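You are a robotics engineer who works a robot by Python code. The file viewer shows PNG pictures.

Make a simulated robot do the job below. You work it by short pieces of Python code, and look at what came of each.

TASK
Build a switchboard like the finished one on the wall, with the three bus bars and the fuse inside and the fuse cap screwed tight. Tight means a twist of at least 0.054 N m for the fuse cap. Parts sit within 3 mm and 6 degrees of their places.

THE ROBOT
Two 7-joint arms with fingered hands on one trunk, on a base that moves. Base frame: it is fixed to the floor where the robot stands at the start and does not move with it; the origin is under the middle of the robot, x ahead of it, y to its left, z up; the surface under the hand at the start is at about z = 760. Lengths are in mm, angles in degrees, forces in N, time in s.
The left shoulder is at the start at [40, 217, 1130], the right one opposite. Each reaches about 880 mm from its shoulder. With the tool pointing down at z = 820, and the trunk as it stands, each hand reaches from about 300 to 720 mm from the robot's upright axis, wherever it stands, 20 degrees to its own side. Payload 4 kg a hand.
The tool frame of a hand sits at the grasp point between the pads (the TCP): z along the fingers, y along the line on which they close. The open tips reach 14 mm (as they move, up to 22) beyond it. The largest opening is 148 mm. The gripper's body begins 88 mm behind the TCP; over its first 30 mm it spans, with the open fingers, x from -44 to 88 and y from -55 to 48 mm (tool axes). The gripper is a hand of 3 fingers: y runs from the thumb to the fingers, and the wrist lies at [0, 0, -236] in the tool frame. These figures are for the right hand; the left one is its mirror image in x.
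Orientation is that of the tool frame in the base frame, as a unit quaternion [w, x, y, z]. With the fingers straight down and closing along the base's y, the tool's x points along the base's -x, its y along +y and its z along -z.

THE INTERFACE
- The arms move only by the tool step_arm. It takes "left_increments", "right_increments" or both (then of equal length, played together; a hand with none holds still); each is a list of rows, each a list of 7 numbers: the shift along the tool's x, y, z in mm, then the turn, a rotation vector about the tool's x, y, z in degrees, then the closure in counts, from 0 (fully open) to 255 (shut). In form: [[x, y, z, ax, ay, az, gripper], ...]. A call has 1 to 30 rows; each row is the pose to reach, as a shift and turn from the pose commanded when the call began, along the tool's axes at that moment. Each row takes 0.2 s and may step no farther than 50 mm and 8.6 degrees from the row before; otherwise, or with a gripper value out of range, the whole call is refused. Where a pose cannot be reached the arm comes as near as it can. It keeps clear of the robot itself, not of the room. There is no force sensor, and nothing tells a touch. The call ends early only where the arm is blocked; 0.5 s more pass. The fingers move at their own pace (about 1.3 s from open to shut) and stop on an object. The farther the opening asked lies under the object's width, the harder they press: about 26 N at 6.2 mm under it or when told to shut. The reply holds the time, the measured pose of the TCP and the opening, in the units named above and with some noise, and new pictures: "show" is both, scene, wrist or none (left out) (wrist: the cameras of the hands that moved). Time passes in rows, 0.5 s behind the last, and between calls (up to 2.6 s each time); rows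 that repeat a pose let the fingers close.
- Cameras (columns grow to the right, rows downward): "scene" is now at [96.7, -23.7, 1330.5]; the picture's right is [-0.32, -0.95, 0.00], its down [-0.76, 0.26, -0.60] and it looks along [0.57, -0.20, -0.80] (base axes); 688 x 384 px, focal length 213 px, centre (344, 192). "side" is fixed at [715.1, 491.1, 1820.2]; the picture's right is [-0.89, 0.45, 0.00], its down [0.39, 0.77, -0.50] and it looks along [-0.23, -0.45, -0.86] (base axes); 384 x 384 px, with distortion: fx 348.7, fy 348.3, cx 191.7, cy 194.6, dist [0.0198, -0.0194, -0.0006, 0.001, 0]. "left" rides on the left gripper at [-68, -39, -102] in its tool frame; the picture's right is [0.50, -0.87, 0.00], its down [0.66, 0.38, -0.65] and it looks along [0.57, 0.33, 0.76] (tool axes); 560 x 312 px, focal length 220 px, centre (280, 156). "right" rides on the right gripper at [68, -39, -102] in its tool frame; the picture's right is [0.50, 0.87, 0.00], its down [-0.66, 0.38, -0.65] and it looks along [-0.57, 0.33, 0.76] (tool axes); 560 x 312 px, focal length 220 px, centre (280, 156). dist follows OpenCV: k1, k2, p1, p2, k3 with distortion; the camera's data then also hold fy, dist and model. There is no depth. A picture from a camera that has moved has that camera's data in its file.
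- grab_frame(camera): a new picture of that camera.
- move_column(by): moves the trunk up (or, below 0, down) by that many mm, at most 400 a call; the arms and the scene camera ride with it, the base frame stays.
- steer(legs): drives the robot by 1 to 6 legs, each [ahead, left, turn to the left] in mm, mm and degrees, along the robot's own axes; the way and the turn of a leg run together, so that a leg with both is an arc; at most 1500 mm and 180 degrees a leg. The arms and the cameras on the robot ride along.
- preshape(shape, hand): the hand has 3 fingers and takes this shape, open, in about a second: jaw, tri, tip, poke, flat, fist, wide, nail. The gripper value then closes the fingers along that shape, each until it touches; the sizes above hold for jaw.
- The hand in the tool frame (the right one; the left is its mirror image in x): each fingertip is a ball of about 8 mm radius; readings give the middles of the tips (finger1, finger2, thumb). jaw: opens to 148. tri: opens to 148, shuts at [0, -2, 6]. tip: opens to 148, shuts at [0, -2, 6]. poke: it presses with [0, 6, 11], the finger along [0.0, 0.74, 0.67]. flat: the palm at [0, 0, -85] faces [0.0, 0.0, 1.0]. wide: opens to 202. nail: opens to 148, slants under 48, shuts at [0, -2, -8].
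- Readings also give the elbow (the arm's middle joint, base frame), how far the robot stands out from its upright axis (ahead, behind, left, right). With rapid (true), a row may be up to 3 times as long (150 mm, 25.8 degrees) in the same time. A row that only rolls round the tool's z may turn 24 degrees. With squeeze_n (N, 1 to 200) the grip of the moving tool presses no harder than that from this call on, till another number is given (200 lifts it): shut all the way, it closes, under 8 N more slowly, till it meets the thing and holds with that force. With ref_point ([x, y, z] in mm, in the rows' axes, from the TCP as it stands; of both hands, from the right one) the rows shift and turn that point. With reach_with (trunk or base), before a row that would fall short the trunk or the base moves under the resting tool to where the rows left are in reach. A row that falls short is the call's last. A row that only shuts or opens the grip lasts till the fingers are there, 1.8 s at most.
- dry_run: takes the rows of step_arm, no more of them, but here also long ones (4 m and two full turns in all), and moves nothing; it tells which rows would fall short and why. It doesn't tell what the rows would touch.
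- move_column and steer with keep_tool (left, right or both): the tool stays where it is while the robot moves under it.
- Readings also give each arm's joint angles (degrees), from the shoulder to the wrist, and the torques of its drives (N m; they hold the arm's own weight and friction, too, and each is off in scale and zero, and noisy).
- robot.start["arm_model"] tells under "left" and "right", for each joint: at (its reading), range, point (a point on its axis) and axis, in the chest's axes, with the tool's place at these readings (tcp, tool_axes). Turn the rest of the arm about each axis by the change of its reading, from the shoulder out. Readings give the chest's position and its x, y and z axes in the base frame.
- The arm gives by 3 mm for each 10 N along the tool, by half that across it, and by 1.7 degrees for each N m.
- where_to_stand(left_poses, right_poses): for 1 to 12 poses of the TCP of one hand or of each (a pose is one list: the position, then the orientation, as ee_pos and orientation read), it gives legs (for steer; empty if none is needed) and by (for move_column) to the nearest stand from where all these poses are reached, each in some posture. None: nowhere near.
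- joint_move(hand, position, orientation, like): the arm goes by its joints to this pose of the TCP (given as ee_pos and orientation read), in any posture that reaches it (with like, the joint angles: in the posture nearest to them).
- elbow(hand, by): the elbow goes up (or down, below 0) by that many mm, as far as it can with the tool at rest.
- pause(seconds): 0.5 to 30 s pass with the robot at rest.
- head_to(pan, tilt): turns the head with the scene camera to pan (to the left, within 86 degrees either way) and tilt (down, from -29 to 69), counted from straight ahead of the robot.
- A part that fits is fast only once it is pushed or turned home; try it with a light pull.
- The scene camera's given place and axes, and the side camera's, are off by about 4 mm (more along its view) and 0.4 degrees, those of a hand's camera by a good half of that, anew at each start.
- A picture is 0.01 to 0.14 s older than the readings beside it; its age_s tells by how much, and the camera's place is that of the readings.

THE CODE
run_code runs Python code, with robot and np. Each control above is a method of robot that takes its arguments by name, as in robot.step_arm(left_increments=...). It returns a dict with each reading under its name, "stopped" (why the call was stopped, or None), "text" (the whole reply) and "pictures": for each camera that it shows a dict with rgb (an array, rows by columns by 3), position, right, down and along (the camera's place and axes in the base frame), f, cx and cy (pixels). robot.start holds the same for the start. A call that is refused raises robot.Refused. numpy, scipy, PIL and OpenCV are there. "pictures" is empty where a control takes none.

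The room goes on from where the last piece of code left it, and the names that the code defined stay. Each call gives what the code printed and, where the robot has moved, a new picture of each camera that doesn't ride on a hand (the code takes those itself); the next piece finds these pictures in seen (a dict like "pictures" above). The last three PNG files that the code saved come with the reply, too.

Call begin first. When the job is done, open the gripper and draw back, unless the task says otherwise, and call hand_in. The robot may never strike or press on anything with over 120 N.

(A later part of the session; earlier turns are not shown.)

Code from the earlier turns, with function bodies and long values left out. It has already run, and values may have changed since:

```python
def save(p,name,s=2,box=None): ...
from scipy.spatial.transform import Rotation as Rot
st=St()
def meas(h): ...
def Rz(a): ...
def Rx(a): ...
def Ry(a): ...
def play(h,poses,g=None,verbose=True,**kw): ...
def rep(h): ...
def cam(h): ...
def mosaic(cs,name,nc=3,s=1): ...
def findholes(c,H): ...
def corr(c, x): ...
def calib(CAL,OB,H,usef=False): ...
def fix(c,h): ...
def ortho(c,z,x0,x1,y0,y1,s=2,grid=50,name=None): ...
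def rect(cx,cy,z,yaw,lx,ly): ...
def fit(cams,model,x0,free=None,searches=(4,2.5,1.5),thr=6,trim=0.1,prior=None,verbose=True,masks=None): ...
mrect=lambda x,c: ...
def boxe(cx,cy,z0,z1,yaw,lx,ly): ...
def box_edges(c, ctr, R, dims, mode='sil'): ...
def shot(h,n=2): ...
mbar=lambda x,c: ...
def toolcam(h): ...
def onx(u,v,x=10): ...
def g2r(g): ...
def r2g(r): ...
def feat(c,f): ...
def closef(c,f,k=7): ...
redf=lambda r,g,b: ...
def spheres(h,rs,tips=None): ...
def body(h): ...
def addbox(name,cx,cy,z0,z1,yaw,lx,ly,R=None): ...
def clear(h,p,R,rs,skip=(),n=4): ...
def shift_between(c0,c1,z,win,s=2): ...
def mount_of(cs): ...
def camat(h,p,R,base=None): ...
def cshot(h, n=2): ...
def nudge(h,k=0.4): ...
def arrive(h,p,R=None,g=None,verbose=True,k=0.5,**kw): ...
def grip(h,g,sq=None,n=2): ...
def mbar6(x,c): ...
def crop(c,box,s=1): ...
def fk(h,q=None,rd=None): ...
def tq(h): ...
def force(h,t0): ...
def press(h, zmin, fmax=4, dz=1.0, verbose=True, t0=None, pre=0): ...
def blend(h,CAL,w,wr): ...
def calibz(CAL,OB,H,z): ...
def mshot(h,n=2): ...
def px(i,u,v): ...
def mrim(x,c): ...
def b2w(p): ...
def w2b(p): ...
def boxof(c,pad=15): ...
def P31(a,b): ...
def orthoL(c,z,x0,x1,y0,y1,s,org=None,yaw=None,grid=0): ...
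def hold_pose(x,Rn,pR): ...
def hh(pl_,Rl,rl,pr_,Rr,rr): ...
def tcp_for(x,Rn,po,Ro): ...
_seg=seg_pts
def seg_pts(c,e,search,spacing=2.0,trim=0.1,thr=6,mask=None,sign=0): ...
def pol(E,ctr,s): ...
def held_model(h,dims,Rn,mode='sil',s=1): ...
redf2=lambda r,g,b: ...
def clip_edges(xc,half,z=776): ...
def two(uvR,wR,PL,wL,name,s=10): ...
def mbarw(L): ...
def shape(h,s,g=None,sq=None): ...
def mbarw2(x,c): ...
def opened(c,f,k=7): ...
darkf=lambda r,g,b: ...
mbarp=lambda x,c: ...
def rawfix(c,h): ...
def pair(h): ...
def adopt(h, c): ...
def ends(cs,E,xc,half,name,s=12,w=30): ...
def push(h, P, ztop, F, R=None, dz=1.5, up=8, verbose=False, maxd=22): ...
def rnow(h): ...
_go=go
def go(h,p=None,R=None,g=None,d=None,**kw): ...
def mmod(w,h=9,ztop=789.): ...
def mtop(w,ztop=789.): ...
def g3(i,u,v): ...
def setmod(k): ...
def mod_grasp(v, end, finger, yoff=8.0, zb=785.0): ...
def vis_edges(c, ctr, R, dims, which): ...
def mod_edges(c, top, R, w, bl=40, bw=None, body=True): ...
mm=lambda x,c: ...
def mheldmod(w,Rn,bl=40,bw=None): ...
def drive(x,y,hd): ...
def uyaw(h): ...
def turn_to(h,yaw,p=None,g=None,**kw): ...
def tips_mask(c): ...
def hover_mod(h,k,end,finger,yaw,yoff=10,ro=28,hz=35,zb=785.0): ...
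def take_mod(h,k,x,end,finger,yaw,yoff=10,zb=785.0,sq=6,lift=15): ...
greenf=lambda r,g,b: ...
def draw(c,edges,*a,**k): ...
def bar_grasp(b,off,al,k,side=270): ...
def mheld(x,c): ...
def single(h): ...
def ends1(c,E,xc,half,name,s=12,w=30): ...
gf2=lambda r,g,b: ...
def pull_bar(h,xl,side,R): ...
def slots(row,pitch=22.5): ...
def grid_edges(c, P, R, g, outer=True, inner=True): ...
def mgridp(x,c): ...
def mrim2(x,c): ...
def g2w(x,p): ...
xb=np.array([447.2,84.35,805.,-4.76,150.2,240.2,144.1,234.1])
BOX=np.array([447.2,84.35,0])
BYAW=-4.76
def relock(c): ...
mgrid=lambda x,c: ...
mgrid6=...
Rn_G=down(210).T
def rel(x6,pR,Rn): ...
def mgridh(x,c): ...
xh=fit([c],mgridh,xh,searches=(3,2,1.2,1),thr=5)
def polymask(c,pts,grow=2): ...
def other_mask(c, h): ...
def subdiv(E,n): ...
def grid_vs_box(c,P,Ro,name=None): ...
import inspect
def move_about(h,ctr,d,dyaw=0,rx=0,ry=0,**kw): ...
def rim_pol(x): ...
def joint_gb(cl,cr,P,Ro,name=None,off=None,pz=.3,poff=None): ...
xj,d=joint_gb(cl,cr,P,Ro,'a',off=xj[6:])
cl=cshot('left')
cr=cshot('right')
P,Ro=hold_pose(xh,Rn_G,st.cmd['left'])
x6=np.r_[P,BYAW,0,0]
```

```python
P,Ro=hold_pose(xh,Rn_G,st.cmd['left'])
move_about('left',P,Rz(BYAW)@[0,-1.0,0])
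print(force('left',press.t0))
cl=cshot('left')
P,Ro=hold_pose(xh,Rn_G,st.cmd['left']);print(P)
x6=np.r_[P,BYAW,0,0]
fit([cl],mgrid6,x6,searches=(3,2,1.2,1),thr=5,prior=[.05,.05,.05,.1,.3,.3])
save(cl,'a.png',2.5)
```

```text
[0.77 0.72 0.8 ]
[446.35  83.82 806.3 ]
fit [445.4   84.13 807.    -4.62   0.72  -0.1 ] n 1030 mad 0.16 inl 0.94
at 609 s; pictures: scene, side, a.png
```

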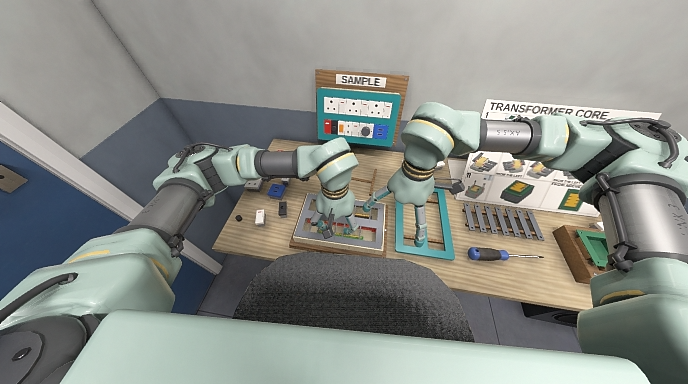

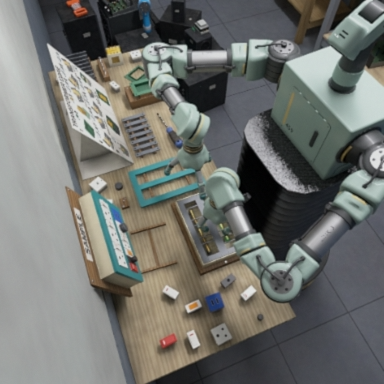

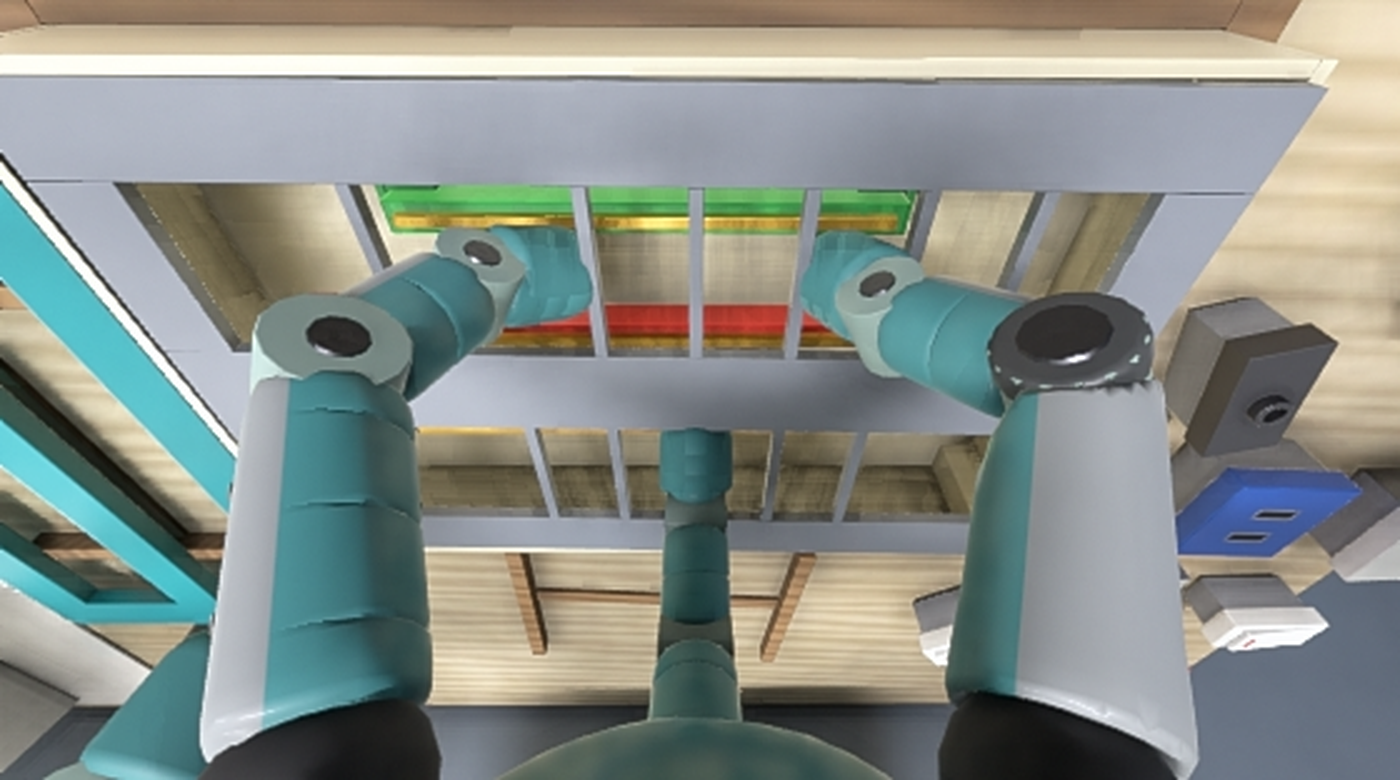

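```python
P,Ro=hold_pose(xh,Rn_G,st.cmd['left'])
move_about('left',P,Rz(BYAW)@[0.3,-1.2,0])
print(force('left',press.t0));rep('left')
cl=cshot('left')
P,Ro=hold_pose(xh,Rn_G,st.cmd['left']);print(P)
x6=np.r_[P,BYAW,0,0]
fit([cl],mgrid6,x6,searches=(3,2,1.2,1),thr=5,prior=[.05,.05,.05,.1,.3,.3])
save(cl,'a.png',2.5)
```

```text
[ 0.22  1.89 -0.69]
left t609 p [433.4  95.3 809.3] err [-0.13  0.41 -0.04] aerr [-0.04  0.11  0.08] yaw -154.5 w 52.7 q [70, 22, -80, 119, -151, 126, 166]
[446.55  82.6  806.3 ]
fit [445.64  83.   806.74  -4.86  -0.33   0.04] n 1050 mad 0.15 inl 0.96
at 609 s; pictures: scene, side, a.png
```

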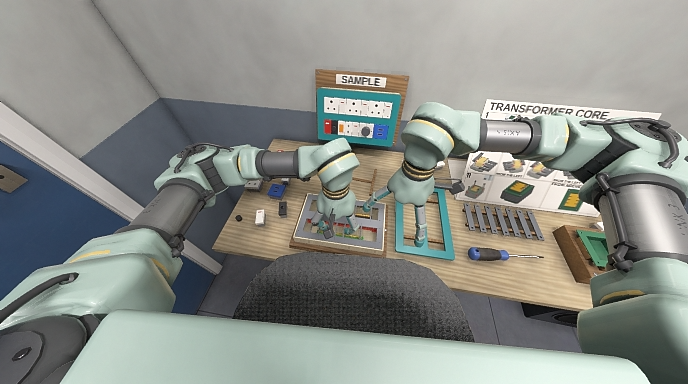

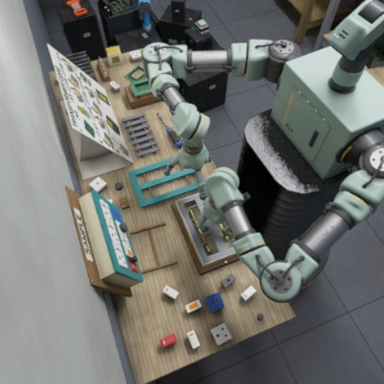

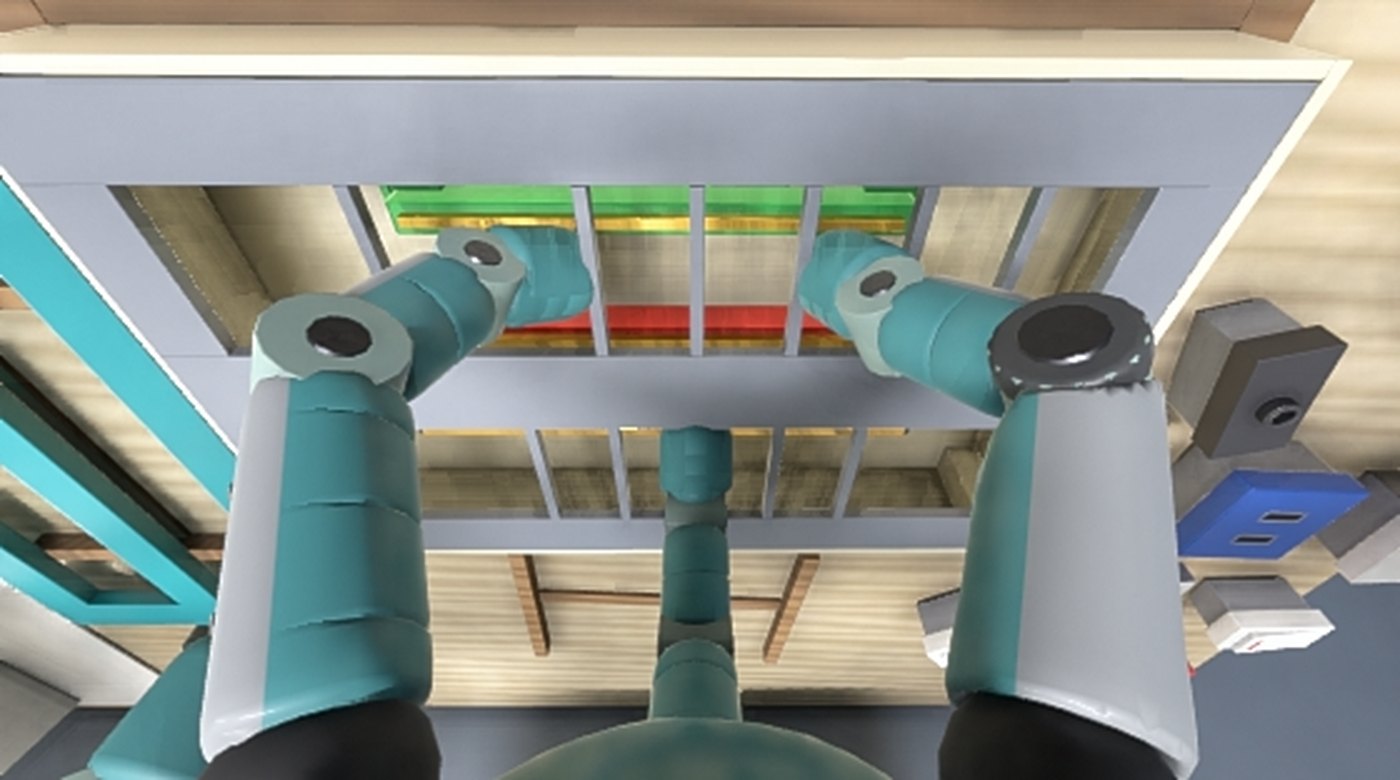

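```python
go('left',d=Rz(BYAW)@[0,0.3,0],verbose=False)
L=press('left',803,5,dz=1.0)
cl=cshot('left'); cr=cshot('right')
P,Ro=hold_pose(xh,Rn_G,meas('left'));print(P)
x6=np.r_[P,BYAW,0,0]
save(cl,'a.png',2.5); save(cr,'b.png',6,box=(180,80,380,260))
```

```text
cmd z, read z, fk z, F
 [[807.3 809.  810.1   0.2  -0.1  -0.1]
 [806.3 808.9 810.3  -0.3   0.3   2.7]
 [805.3 807.5 809.1   0.1  -1.1   3. ]
 [804.3 806.4 808.9   1.    0.3   4.5]
 [803.3 805.8 807.7   1.5  -0.4   3. ]
 [803.  803.4 805.4   2.5   0.2  -1. ]]
[446.81  84.21 800.33]
at 613 s; pictures: scene, side, a.png, b.png
```

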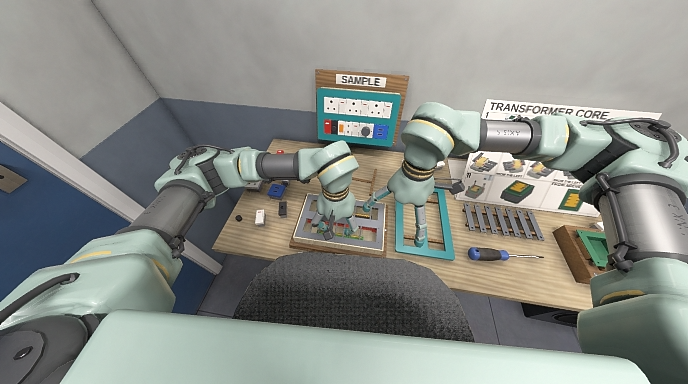

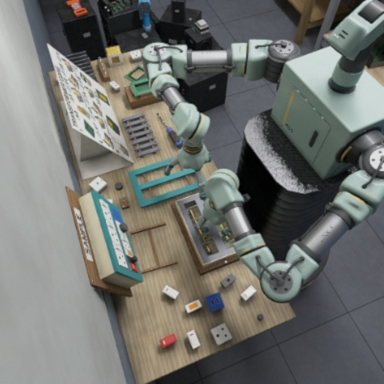

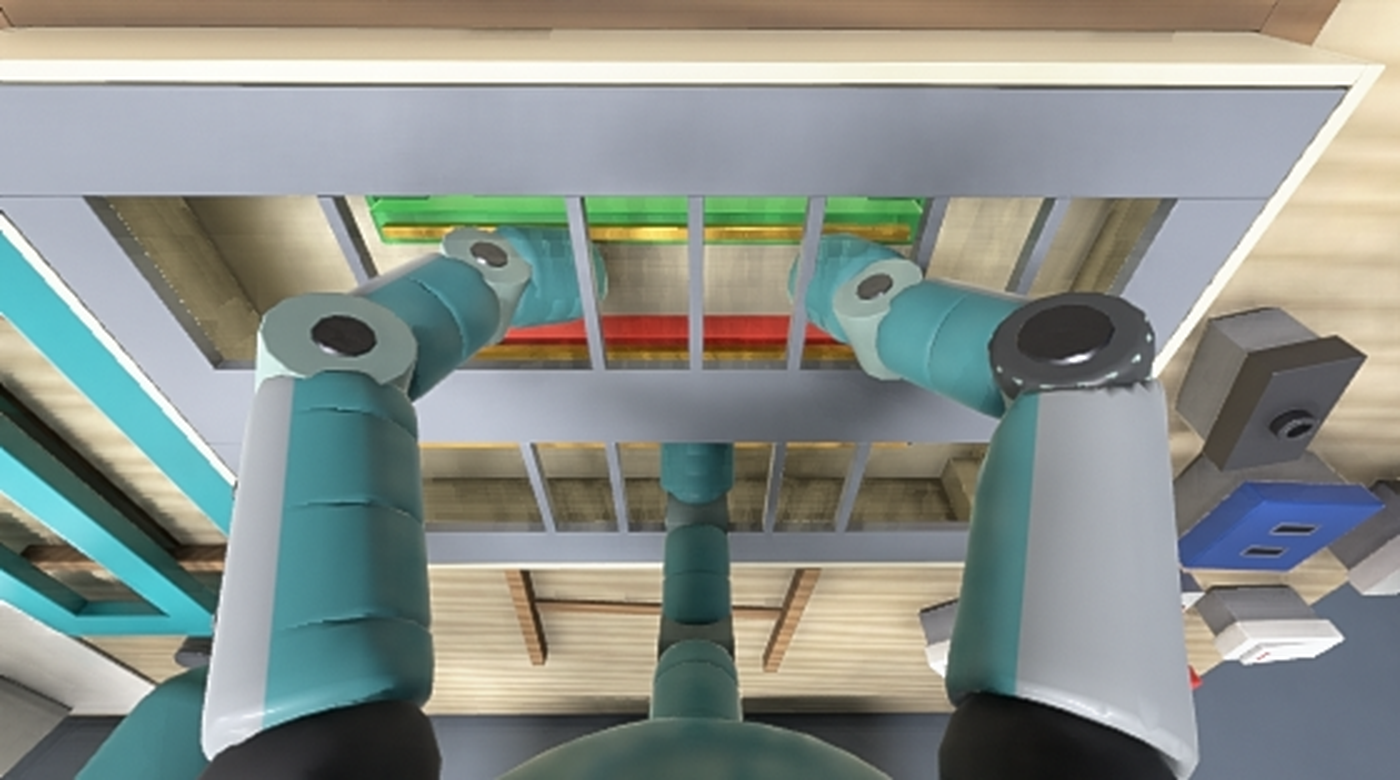

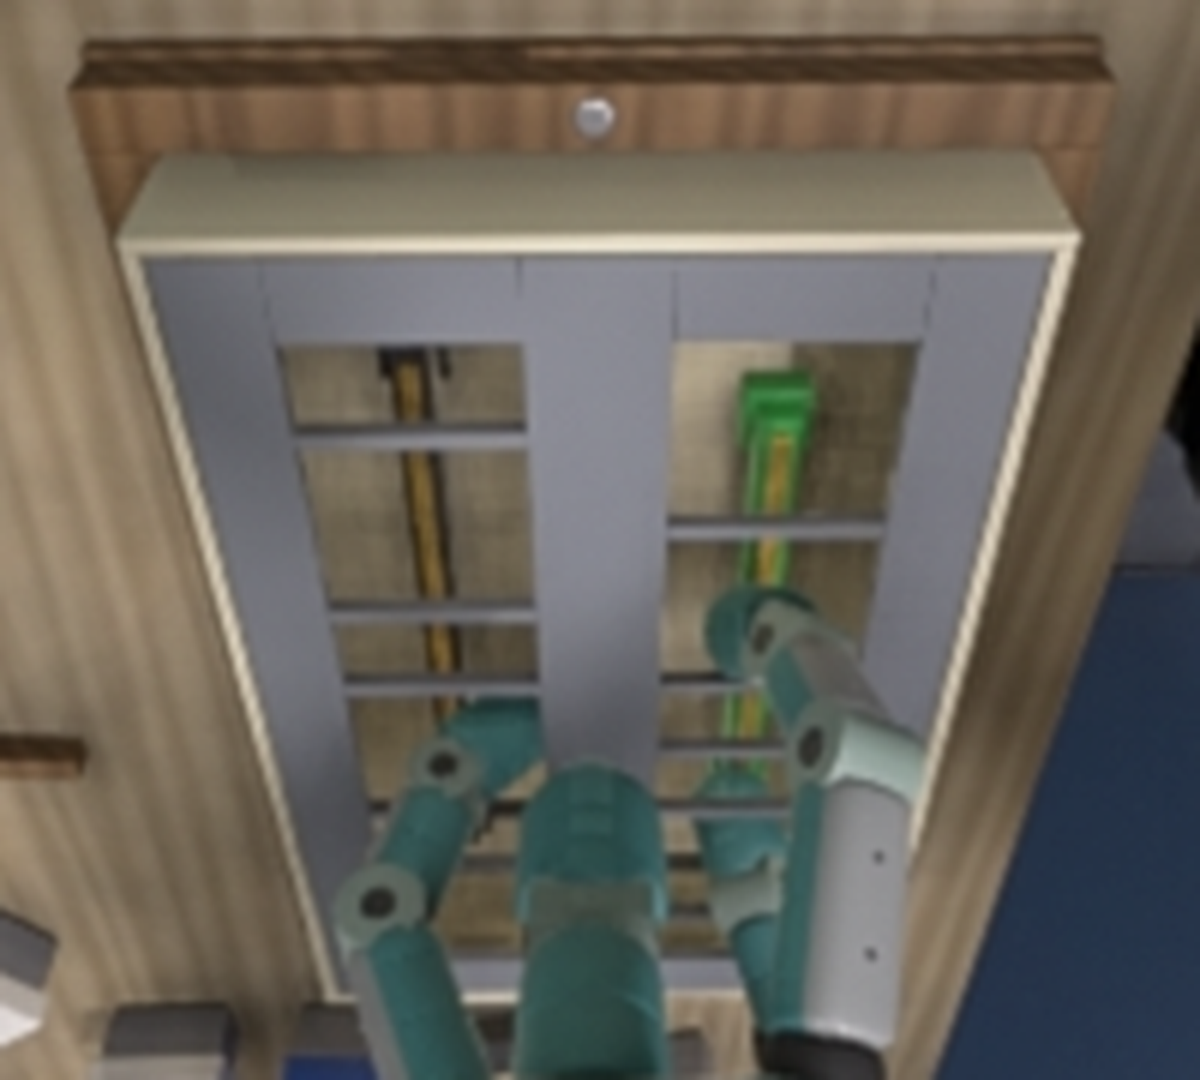

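```python
print(st.last['left_fingertips'],rnow('left'))
grip('left',r2g(36),None,n=3)
go('left',d=[0,0,4],step=4,verbose=False)
grip('left',r2g(39.5),None,n=2)
go('left',d=[0,0,5],step=3,verbose=False,hold=1)
cl=cshot('left'); cr=cshot('right')
save(cl,'a.png',2.5); save(cr,'b.png',6,box=(180,80,380,260))
```

```text
[[-28.9, 14.8, 5.0], [26.7, 14.9, 4.8], [-0.3, -32.9, 5.1]] [np.float64(32.46921619010844), np.float64(30.5761344842673), np.float64(32.901367752724205)]
left grip 158.51351351351352 w 56.0 tips [[-29.4, 15.8, 4.5], [29.2, 15.2, 5.3], [0.4, -35.7, 5.2]]
left grip 146.4527027027027 w 62.6 tips [[-32.6, 17.0, 4.9], [32.3, 16.8, 4.8], [0.3, -37.7, 3.4]]
at 616 s; pictures: scene, side, a.png, b.png
```

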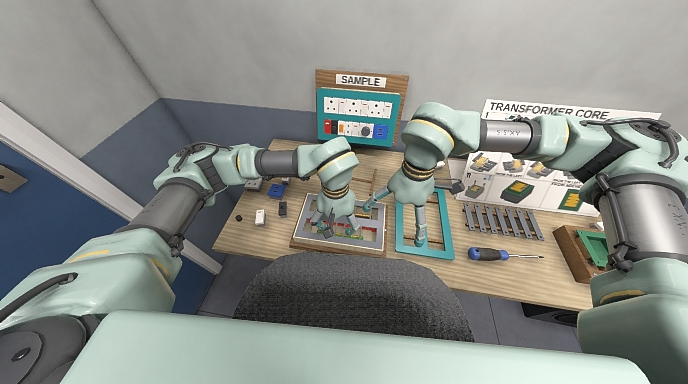

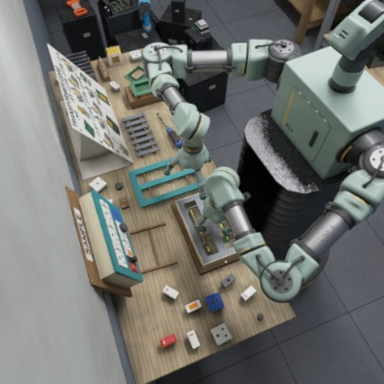

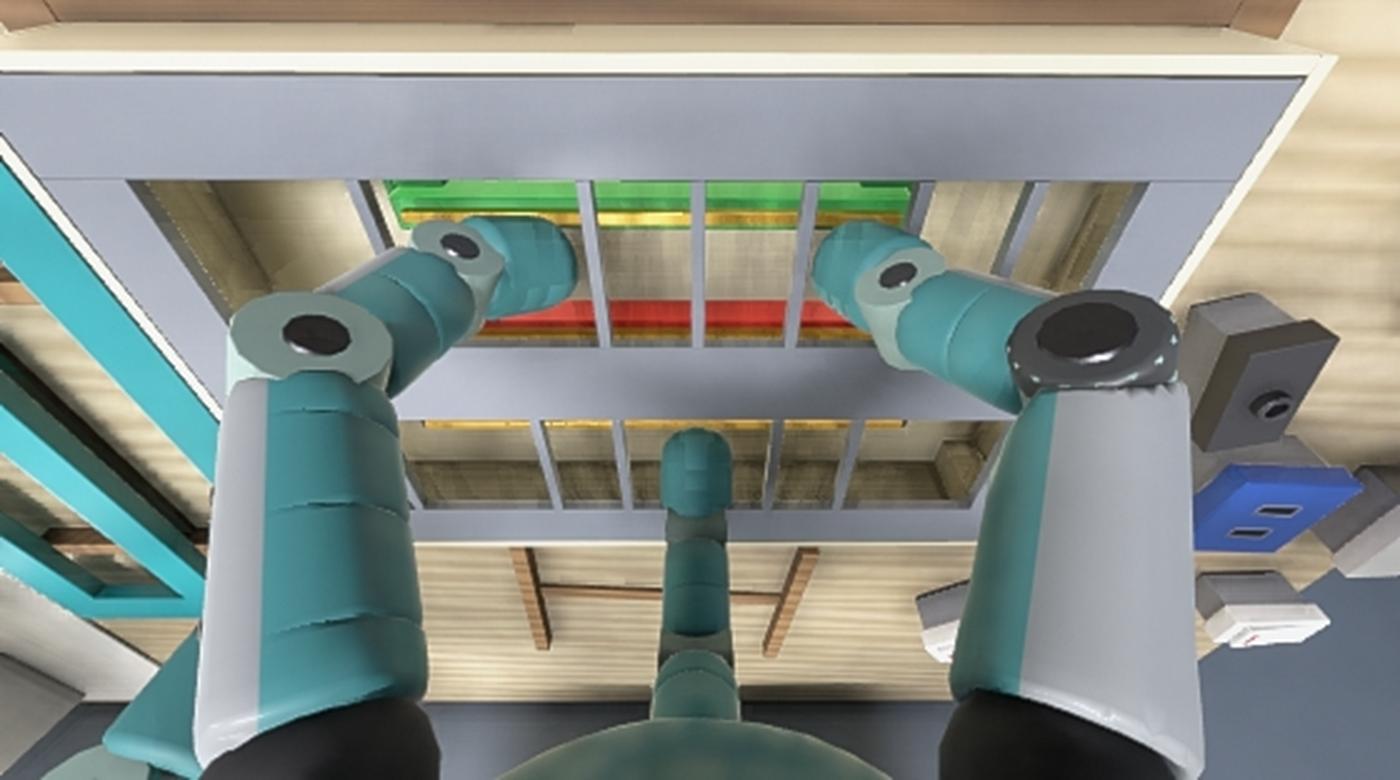

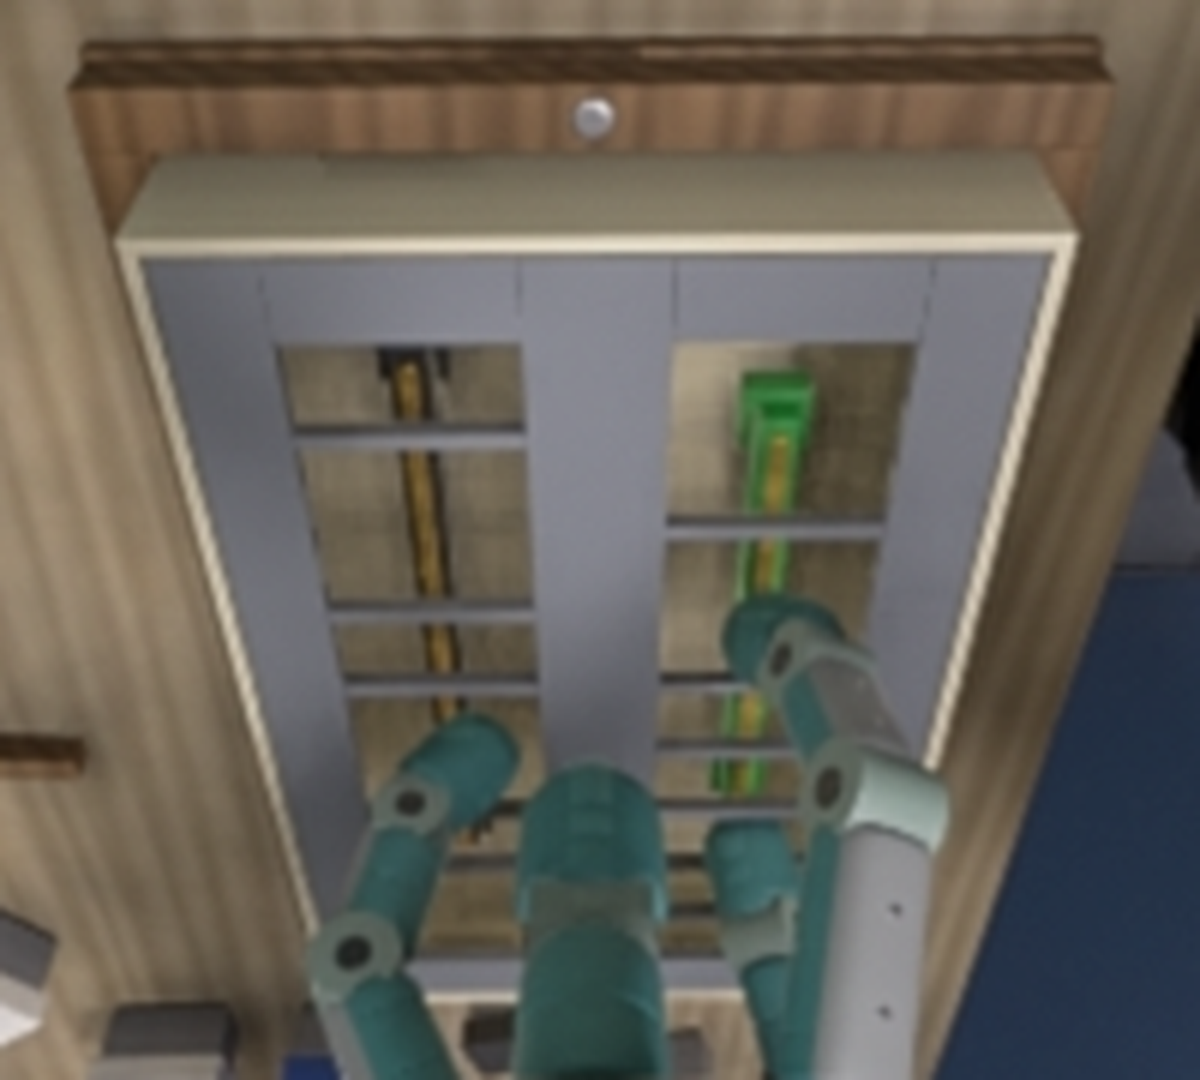

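```python
go('left',d=[0,0,22],verbose=False)
grip('left',255,200,n=3)
turn_to('left',170,b2w([0,0,0])+[0,0,836])
cr0=cshot('right')
L=push('left',b2w([0,0,0]),805+16.2,28,dz=1.5)
cr1=cshot('right')
mosaic([crop(k,(180,100,380,260),3) for k in(cr0,cr1)],'a.png',2,1)
```

```text
left grip 255 w 0.1 tips [[-5.0, 3.2, 5.6], [4.5, 3.3, 4.8], [0.0, -5.5, 5.5]]
left t622 p [447.4  85.3 835.7] err [ 0.2   0.95 -0.3 ] aerr [-0.11  0.01  0.02] yaw 170.0 w 0.1 q [78, 20, -84, 116, -140, 118, 134]
push [0. 0.] read z [822.3, 820.7, 820.4, 820.3, 820.2, 821.0, 820.9, 820.8, 820.8, 820.7, 820.7] F [-0.0, -0.0, 3.0, 6.0, 8.0, 13.0, 15.0, 17.0, 22.0, 24.0, 29.0]
at 629 s; pictures: scene, side, a.png
```

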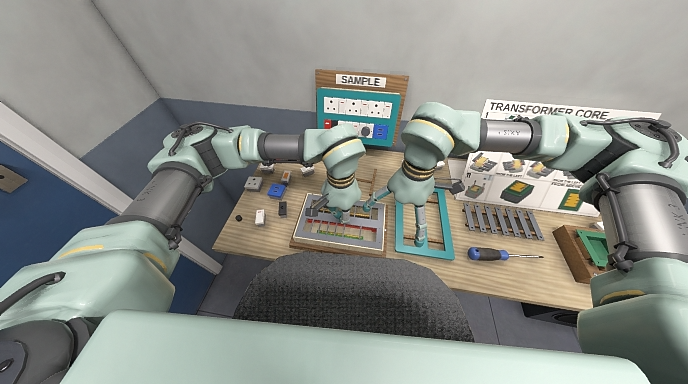

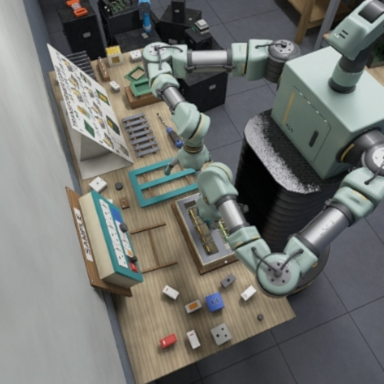

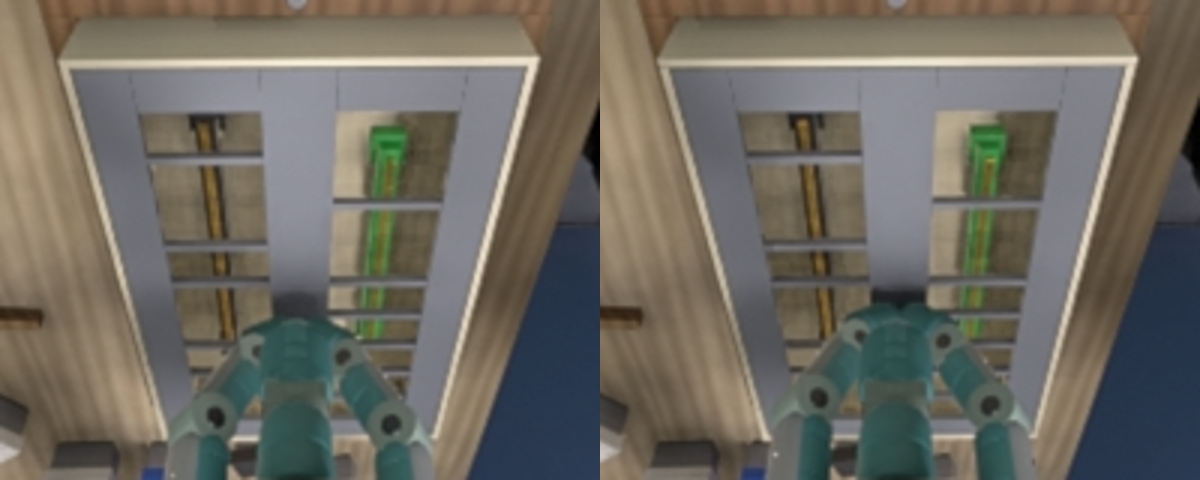

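```python
go('left',d=[0,0,10],verbose=False)
grip('left',r2g(40),10,n=2)
pg=np.array([433.5,95.6,809.0])
turn_to('left',205.4,pg+[0,0,24])
nudge('left',0.5);go('left',pg+[0,0,12],verbose=False);go('left',pg,step=5,verbose=False,hold=1)
grip('left',255,10,n=3)
cr0=cshot('right');t0=tq('left')
for k in range(3):
    go('left',d=[0,0,1.5],verbose=False);print(meas('left')[0],force('left',t0))
cr1=cshot('right');cl=cshot('left')
mosaic([crop(k,(180,100,380,260),3) for k in(cr0,cr1)],'a.png',2,1);save(cl,'b.png',2)
```

```text
left grip 144.72972972972974 w 64.0 tips [[-35.2, 20.0, 5.8], [35.0, 18.8, 5.5], [0.1, -39.5, 6.3]]
left t632 p [433.7  96.8 832.9] err [ 0.2  1.2 -0.1] aerr [-0.16  0.2   0.37] yaw -154.2 w 63.6 q [72, 22, -79, 119, -148, 127, 166]
left grip 255 w 52.0 tips [[-27.2, 16.9, 5.4], [26.9, 16.6, 4.7], [-0.3, -35.6, 5.8]]
[432.7  95.5 809. ] [-0.05  0.27 -2.94]
[434.1  96.5 811.7] [-0.31 -0.04 -4.29]
[435.   95.8 812. ] [ 0.35  0.54 -3.91]
at 637 s; pictures: scene, side, a.png, b.png
```

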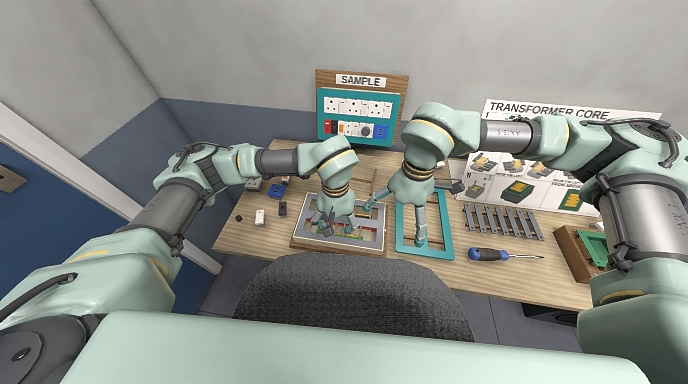

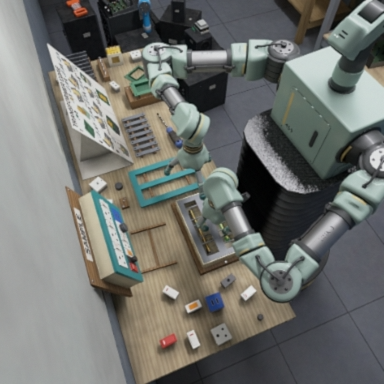

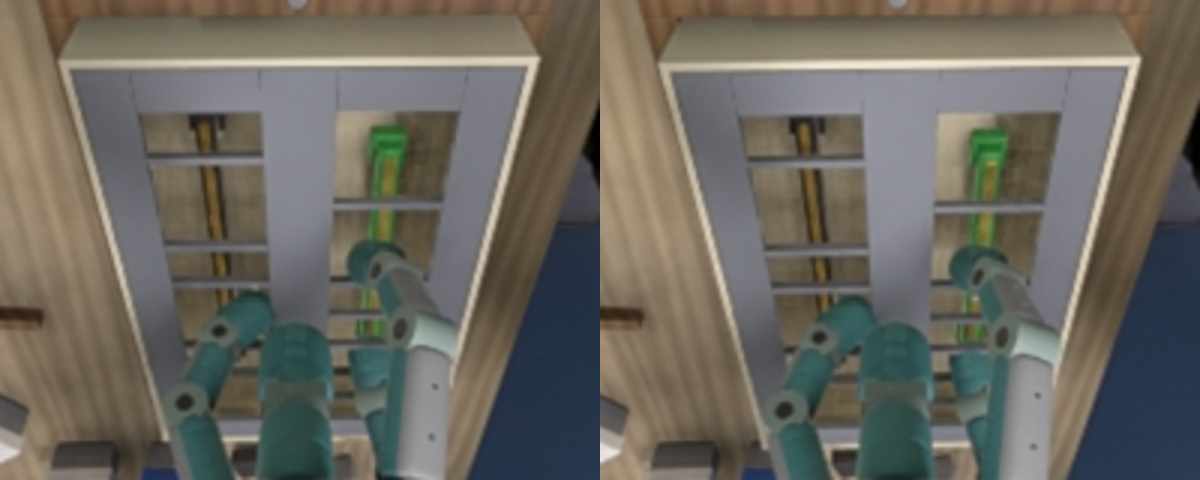

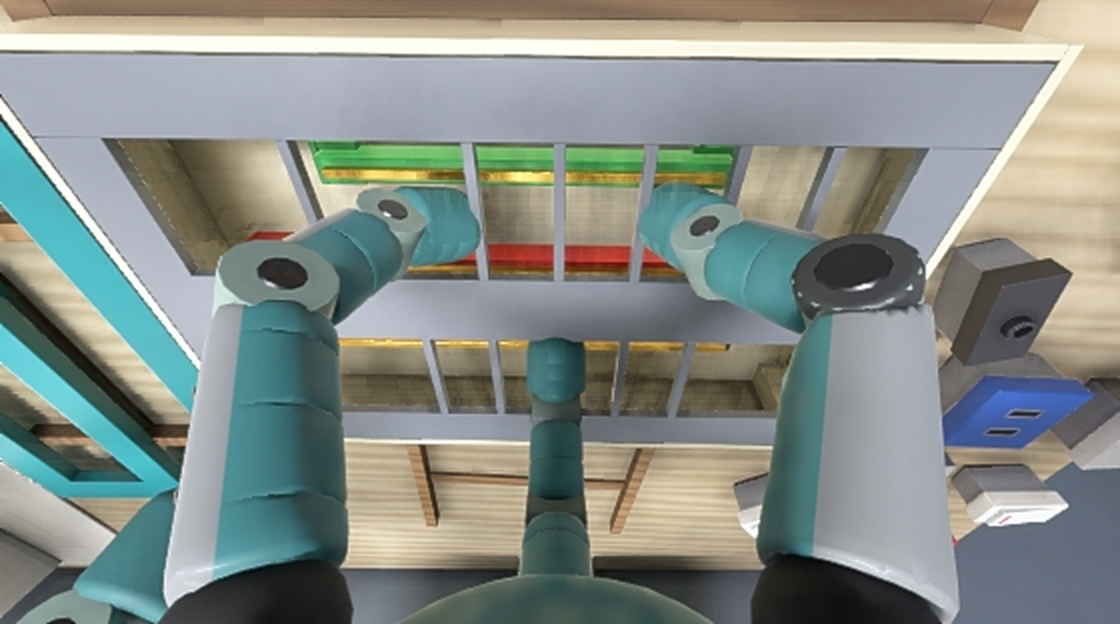

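```python
go('left',pg+[0,0,-0.5],step=2,verbose=False,hold=1)
grip('left',r2g(39.5),None,n=3)
go('left',d=[0,0,30],step=6,verbose=False)
cl=cshot('left');cr=cshot('right')
for c in (cl,cr):
    x=fit([c],mgrid6,np.r_[BOX[:2],805,BYAW,0,0],searches=(3,2,1.2,1),thr=5,prior=[.05,.05,.05,.1,.3,.3])
    x=fit([c],lambda x,c:rect(x[0],x[1],x[2],x[3],150.2,240.2),np.r_[BOX[:2],805,BYAW],searches=(2,1.2,1),thr=5,prior=[.05,.05,.05,.1])
save(cl,'b.png',2)
```

```text
left grip 146.4527027027027 w 62.7 tips [[-33.6, 19.8, 6.0], [33.8, 18.8, 5.3], [0.2, -39.9, 5.8]]
fit [446.26  84.7  805.52  -4.76   0.13  -0.46] n 1053 mad 0.17 inl 0.93
fit [447.23  84.54 805.03  -4.8 ] n 412 mad 0.08 inl 1.00
fit [446.29  80.35 806.98  -4.79  -0.32  -0.24] n 578 mad 0.17 inl 0.97
fit [446.7   85.45 804.98  -4.76] n 203 mad 0.06 inl 1.00
at 640 s; pictures: scene, side, b.png
```

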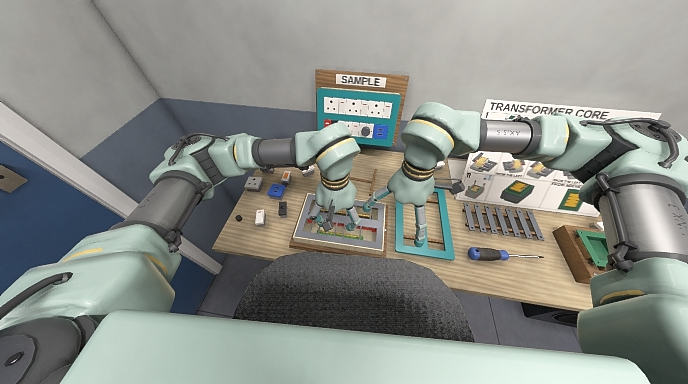

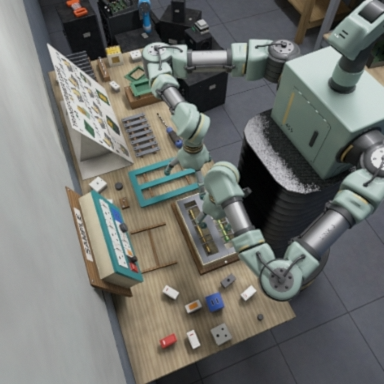

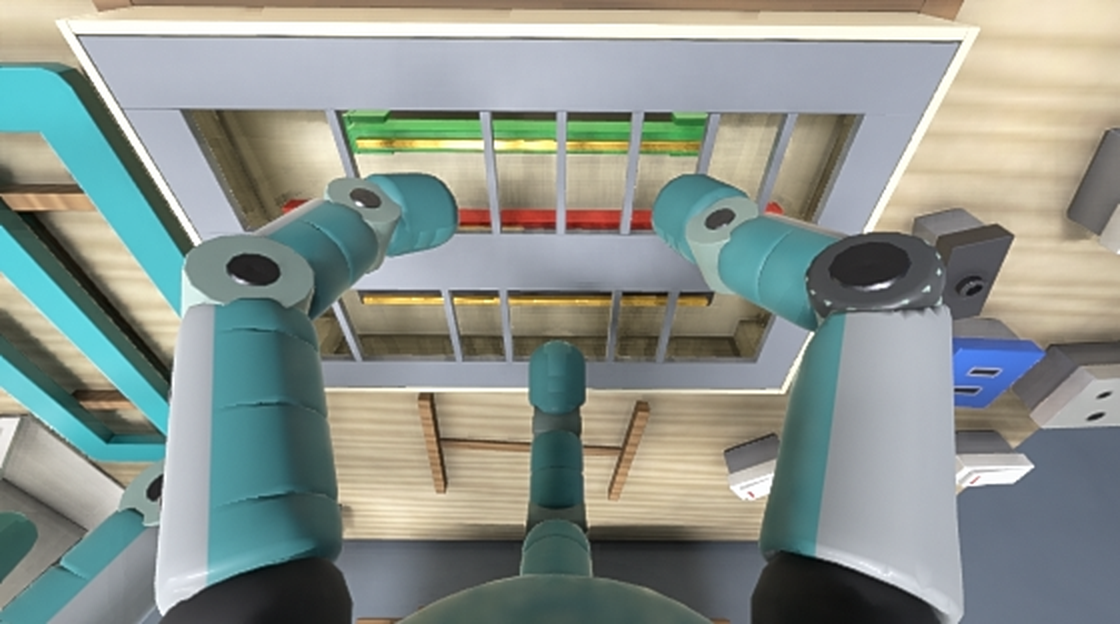

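```python
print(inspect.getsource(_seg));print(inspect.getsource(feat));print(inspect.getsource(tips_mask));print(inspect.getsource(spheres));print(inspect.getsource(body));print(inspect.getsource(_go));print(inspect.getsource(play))
VG=[cl,cr]
go('left',d=[0,0,15],g=0,verbose=False)
turn_to('left',115,b2w([0,20,0])+[0,0,860]);nudge('left');go('left',hold=1,verbose=False);VG.append(cshot('left'))
turn_to('left',25,b2w([10,20,0])+[0,0,850]);nudge('left');go('left',hold=1,verbose=False);VG.append(cshot('left'))
mosaic(VG,'a.png',2,1.3)
```

```text
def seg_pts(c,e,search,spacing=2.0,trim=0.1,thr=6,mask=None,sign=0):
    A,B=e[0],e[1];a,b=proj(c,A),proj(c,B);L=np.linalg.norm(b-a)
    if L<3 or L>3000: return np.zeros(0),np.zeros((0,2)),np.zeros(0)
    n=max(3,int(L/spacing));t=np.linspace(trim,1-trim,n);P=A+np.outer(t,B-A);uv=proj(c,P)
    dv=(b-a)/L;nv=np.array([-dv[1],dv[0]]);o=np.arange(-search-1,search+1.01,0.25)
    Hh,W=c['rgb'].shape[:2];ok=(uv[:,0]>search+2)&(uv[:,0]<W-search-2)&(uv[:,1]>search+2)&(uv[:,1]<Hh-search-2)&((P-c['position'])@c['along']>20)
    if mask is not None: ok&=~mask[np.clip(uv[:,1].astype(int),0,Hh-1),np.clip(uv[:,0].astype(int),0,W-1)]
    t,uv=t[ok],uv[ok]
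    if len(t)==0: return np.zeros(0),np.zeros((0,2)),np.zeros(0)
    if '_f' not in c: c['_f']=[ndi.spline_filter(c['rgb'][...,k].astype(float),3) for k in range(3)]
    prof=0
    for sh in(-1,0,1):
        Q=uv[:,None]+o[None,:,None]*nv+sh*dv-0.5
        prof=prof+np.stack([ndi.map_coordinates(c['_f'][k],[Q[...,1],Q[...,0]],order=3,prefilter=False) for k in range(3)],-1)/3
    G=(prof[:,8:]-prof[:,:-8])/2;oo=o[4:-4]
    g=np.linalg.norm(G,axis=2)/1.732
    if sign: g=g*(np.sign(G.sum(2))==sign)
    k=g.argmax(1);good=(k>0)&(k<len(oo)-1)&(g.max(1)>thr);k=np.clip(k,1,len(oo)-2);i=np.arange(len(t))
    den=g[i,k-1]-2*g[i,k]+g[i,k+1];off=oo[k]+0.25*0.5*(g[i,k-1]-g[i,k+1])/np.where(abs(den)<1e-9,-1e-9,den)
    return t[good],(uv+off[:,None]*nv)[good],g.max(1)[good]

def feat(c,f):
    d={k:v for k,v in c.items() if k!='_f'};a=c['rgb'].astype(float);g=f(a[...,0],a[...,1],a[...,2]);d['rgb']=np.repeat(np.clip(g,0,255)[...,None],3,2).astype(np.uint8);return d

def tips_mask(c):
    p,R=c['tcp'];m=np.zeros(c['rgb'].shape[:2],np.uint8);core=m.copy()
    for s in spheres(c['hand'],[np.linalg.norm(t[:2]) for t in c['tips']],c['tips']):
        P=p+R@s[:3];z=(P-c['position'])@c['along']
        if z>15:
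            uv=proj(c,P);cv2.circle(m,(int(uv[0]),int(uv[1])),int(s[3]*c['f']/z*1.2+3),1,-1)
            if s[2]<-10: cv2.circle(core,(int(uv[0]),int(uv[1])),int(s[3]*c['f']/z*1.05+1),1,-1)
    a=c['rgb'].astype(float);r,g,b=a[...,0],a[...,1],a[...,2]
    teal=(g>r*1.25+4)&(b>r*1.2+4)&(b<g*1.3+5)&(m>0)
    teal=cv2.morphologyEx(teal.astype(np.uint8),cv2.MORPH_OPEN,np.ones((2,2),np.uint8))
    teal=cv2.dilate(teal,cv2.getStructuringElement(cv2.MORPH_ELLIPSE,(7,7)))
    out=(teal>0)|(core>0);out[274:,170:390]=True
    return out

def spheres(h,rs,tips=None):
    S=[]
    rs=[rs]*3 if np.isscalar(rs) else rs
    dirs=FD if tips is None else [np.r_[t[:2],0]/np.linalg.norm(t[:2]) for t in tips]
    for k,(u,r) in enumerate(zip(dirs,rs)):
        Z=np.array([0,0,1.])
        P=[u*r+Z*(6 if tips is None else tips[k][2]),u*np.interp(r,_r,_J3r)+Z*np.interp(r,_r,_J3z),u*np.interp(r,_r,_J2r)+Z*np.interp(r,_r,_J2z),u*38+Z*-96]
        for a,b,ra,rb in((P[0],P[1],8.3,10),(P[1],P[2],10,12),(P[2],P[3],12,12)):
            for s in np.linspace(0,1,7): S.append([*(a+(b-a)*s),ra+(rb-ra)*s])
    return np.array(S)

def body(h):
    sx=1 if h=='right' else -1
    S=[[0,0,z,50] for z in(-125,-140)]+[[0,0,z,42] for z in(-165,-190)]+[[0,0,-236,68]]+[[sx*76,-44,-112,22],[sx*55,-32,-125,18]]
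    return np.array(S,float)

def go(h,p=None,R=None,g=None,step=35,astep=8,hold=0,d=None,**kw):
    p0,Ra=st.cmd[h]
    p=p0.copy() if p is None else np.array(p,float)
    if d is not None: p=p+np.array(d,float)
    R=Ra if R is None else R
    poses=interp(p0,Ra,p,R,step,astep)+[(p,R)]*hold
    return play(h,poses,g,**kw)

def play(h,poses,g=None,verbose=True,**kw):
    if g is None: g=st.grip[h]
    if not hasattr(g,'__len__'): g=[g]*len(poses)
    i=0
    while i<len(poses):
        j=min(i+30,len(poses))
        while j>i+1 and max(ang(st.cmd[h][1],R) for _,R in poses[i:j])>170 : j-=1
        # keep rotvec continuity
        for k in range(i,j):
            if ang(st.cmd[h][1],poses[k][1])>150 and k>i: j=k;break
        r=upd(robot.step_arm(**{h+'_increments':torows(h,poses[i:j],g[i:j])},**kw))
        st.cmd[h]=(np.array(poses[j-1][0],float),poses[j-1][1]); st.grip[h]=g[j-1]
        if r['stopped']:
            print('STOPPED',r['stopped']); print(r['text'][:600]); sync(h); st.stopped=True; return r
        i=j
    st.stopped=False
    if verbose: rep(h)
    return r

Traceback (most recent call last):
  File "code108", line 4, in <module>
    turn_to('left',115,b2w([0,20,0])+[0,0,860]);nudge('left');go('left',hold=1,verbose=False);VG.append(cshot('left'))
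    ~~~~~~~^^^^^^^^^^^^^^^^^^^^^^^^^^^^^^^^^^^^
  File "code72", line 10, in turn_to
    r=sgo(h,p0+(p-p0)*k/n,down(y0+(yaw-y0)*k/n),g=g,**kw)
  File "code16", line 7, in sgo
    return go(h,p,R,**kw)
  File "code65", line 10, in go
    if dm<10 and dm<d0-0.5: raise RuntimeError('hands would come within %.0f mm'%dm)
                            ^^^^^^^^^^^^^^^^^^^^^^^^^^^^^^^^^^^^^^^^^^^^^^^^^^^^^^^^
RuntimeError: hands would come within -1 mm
at 641 s; pictures: scene, side
```

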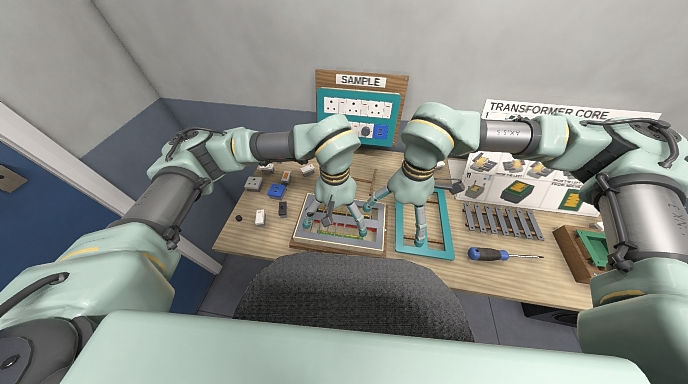

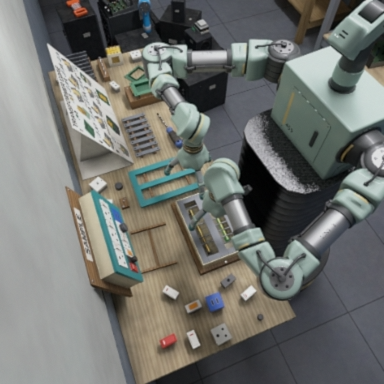

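```python
go('right',d=[0,-45,0])
turn_to('left',115,b2w([0,45,0])+[0,0,860]);nudge('left');go('left',hold=1,verbose=False);VG.append(cshot('left'))
turn_to('left',25,b2w([10,20,0])+[0,0,850]);nudge('left');go('left',hold=1,verbose=False);VG.append(cshot('left'))
mosaic(VG,'a.png',2,1.3)
```

```text
right t643 p [ 434.6 -108.7  880.1] err [-0.15  1.43  0.1 ] aerr [-0.05 -0.15  0.03] yaw 55.0 w 146.9 q [88, 41, -89, 128, -127, 111, 86]
left t646 p [451.  127.5 860. ] err [ 0.07 -1.69  0.  ] aerr [0.09 0.35 0.07] yaw 115.1 w 147.1 q [87, 28, -91, 119, -128, 108, 82]
left t649 p [458.9 104.1 850.2] err [0.07 0.65 0.2 ] aerr [-0.02  0.11  0.18] yaw 25.2 w 147.1 q [96, 22, -104, 115, -118, 92, 0]
at 649 s; pictures: scene, side, a.png
```

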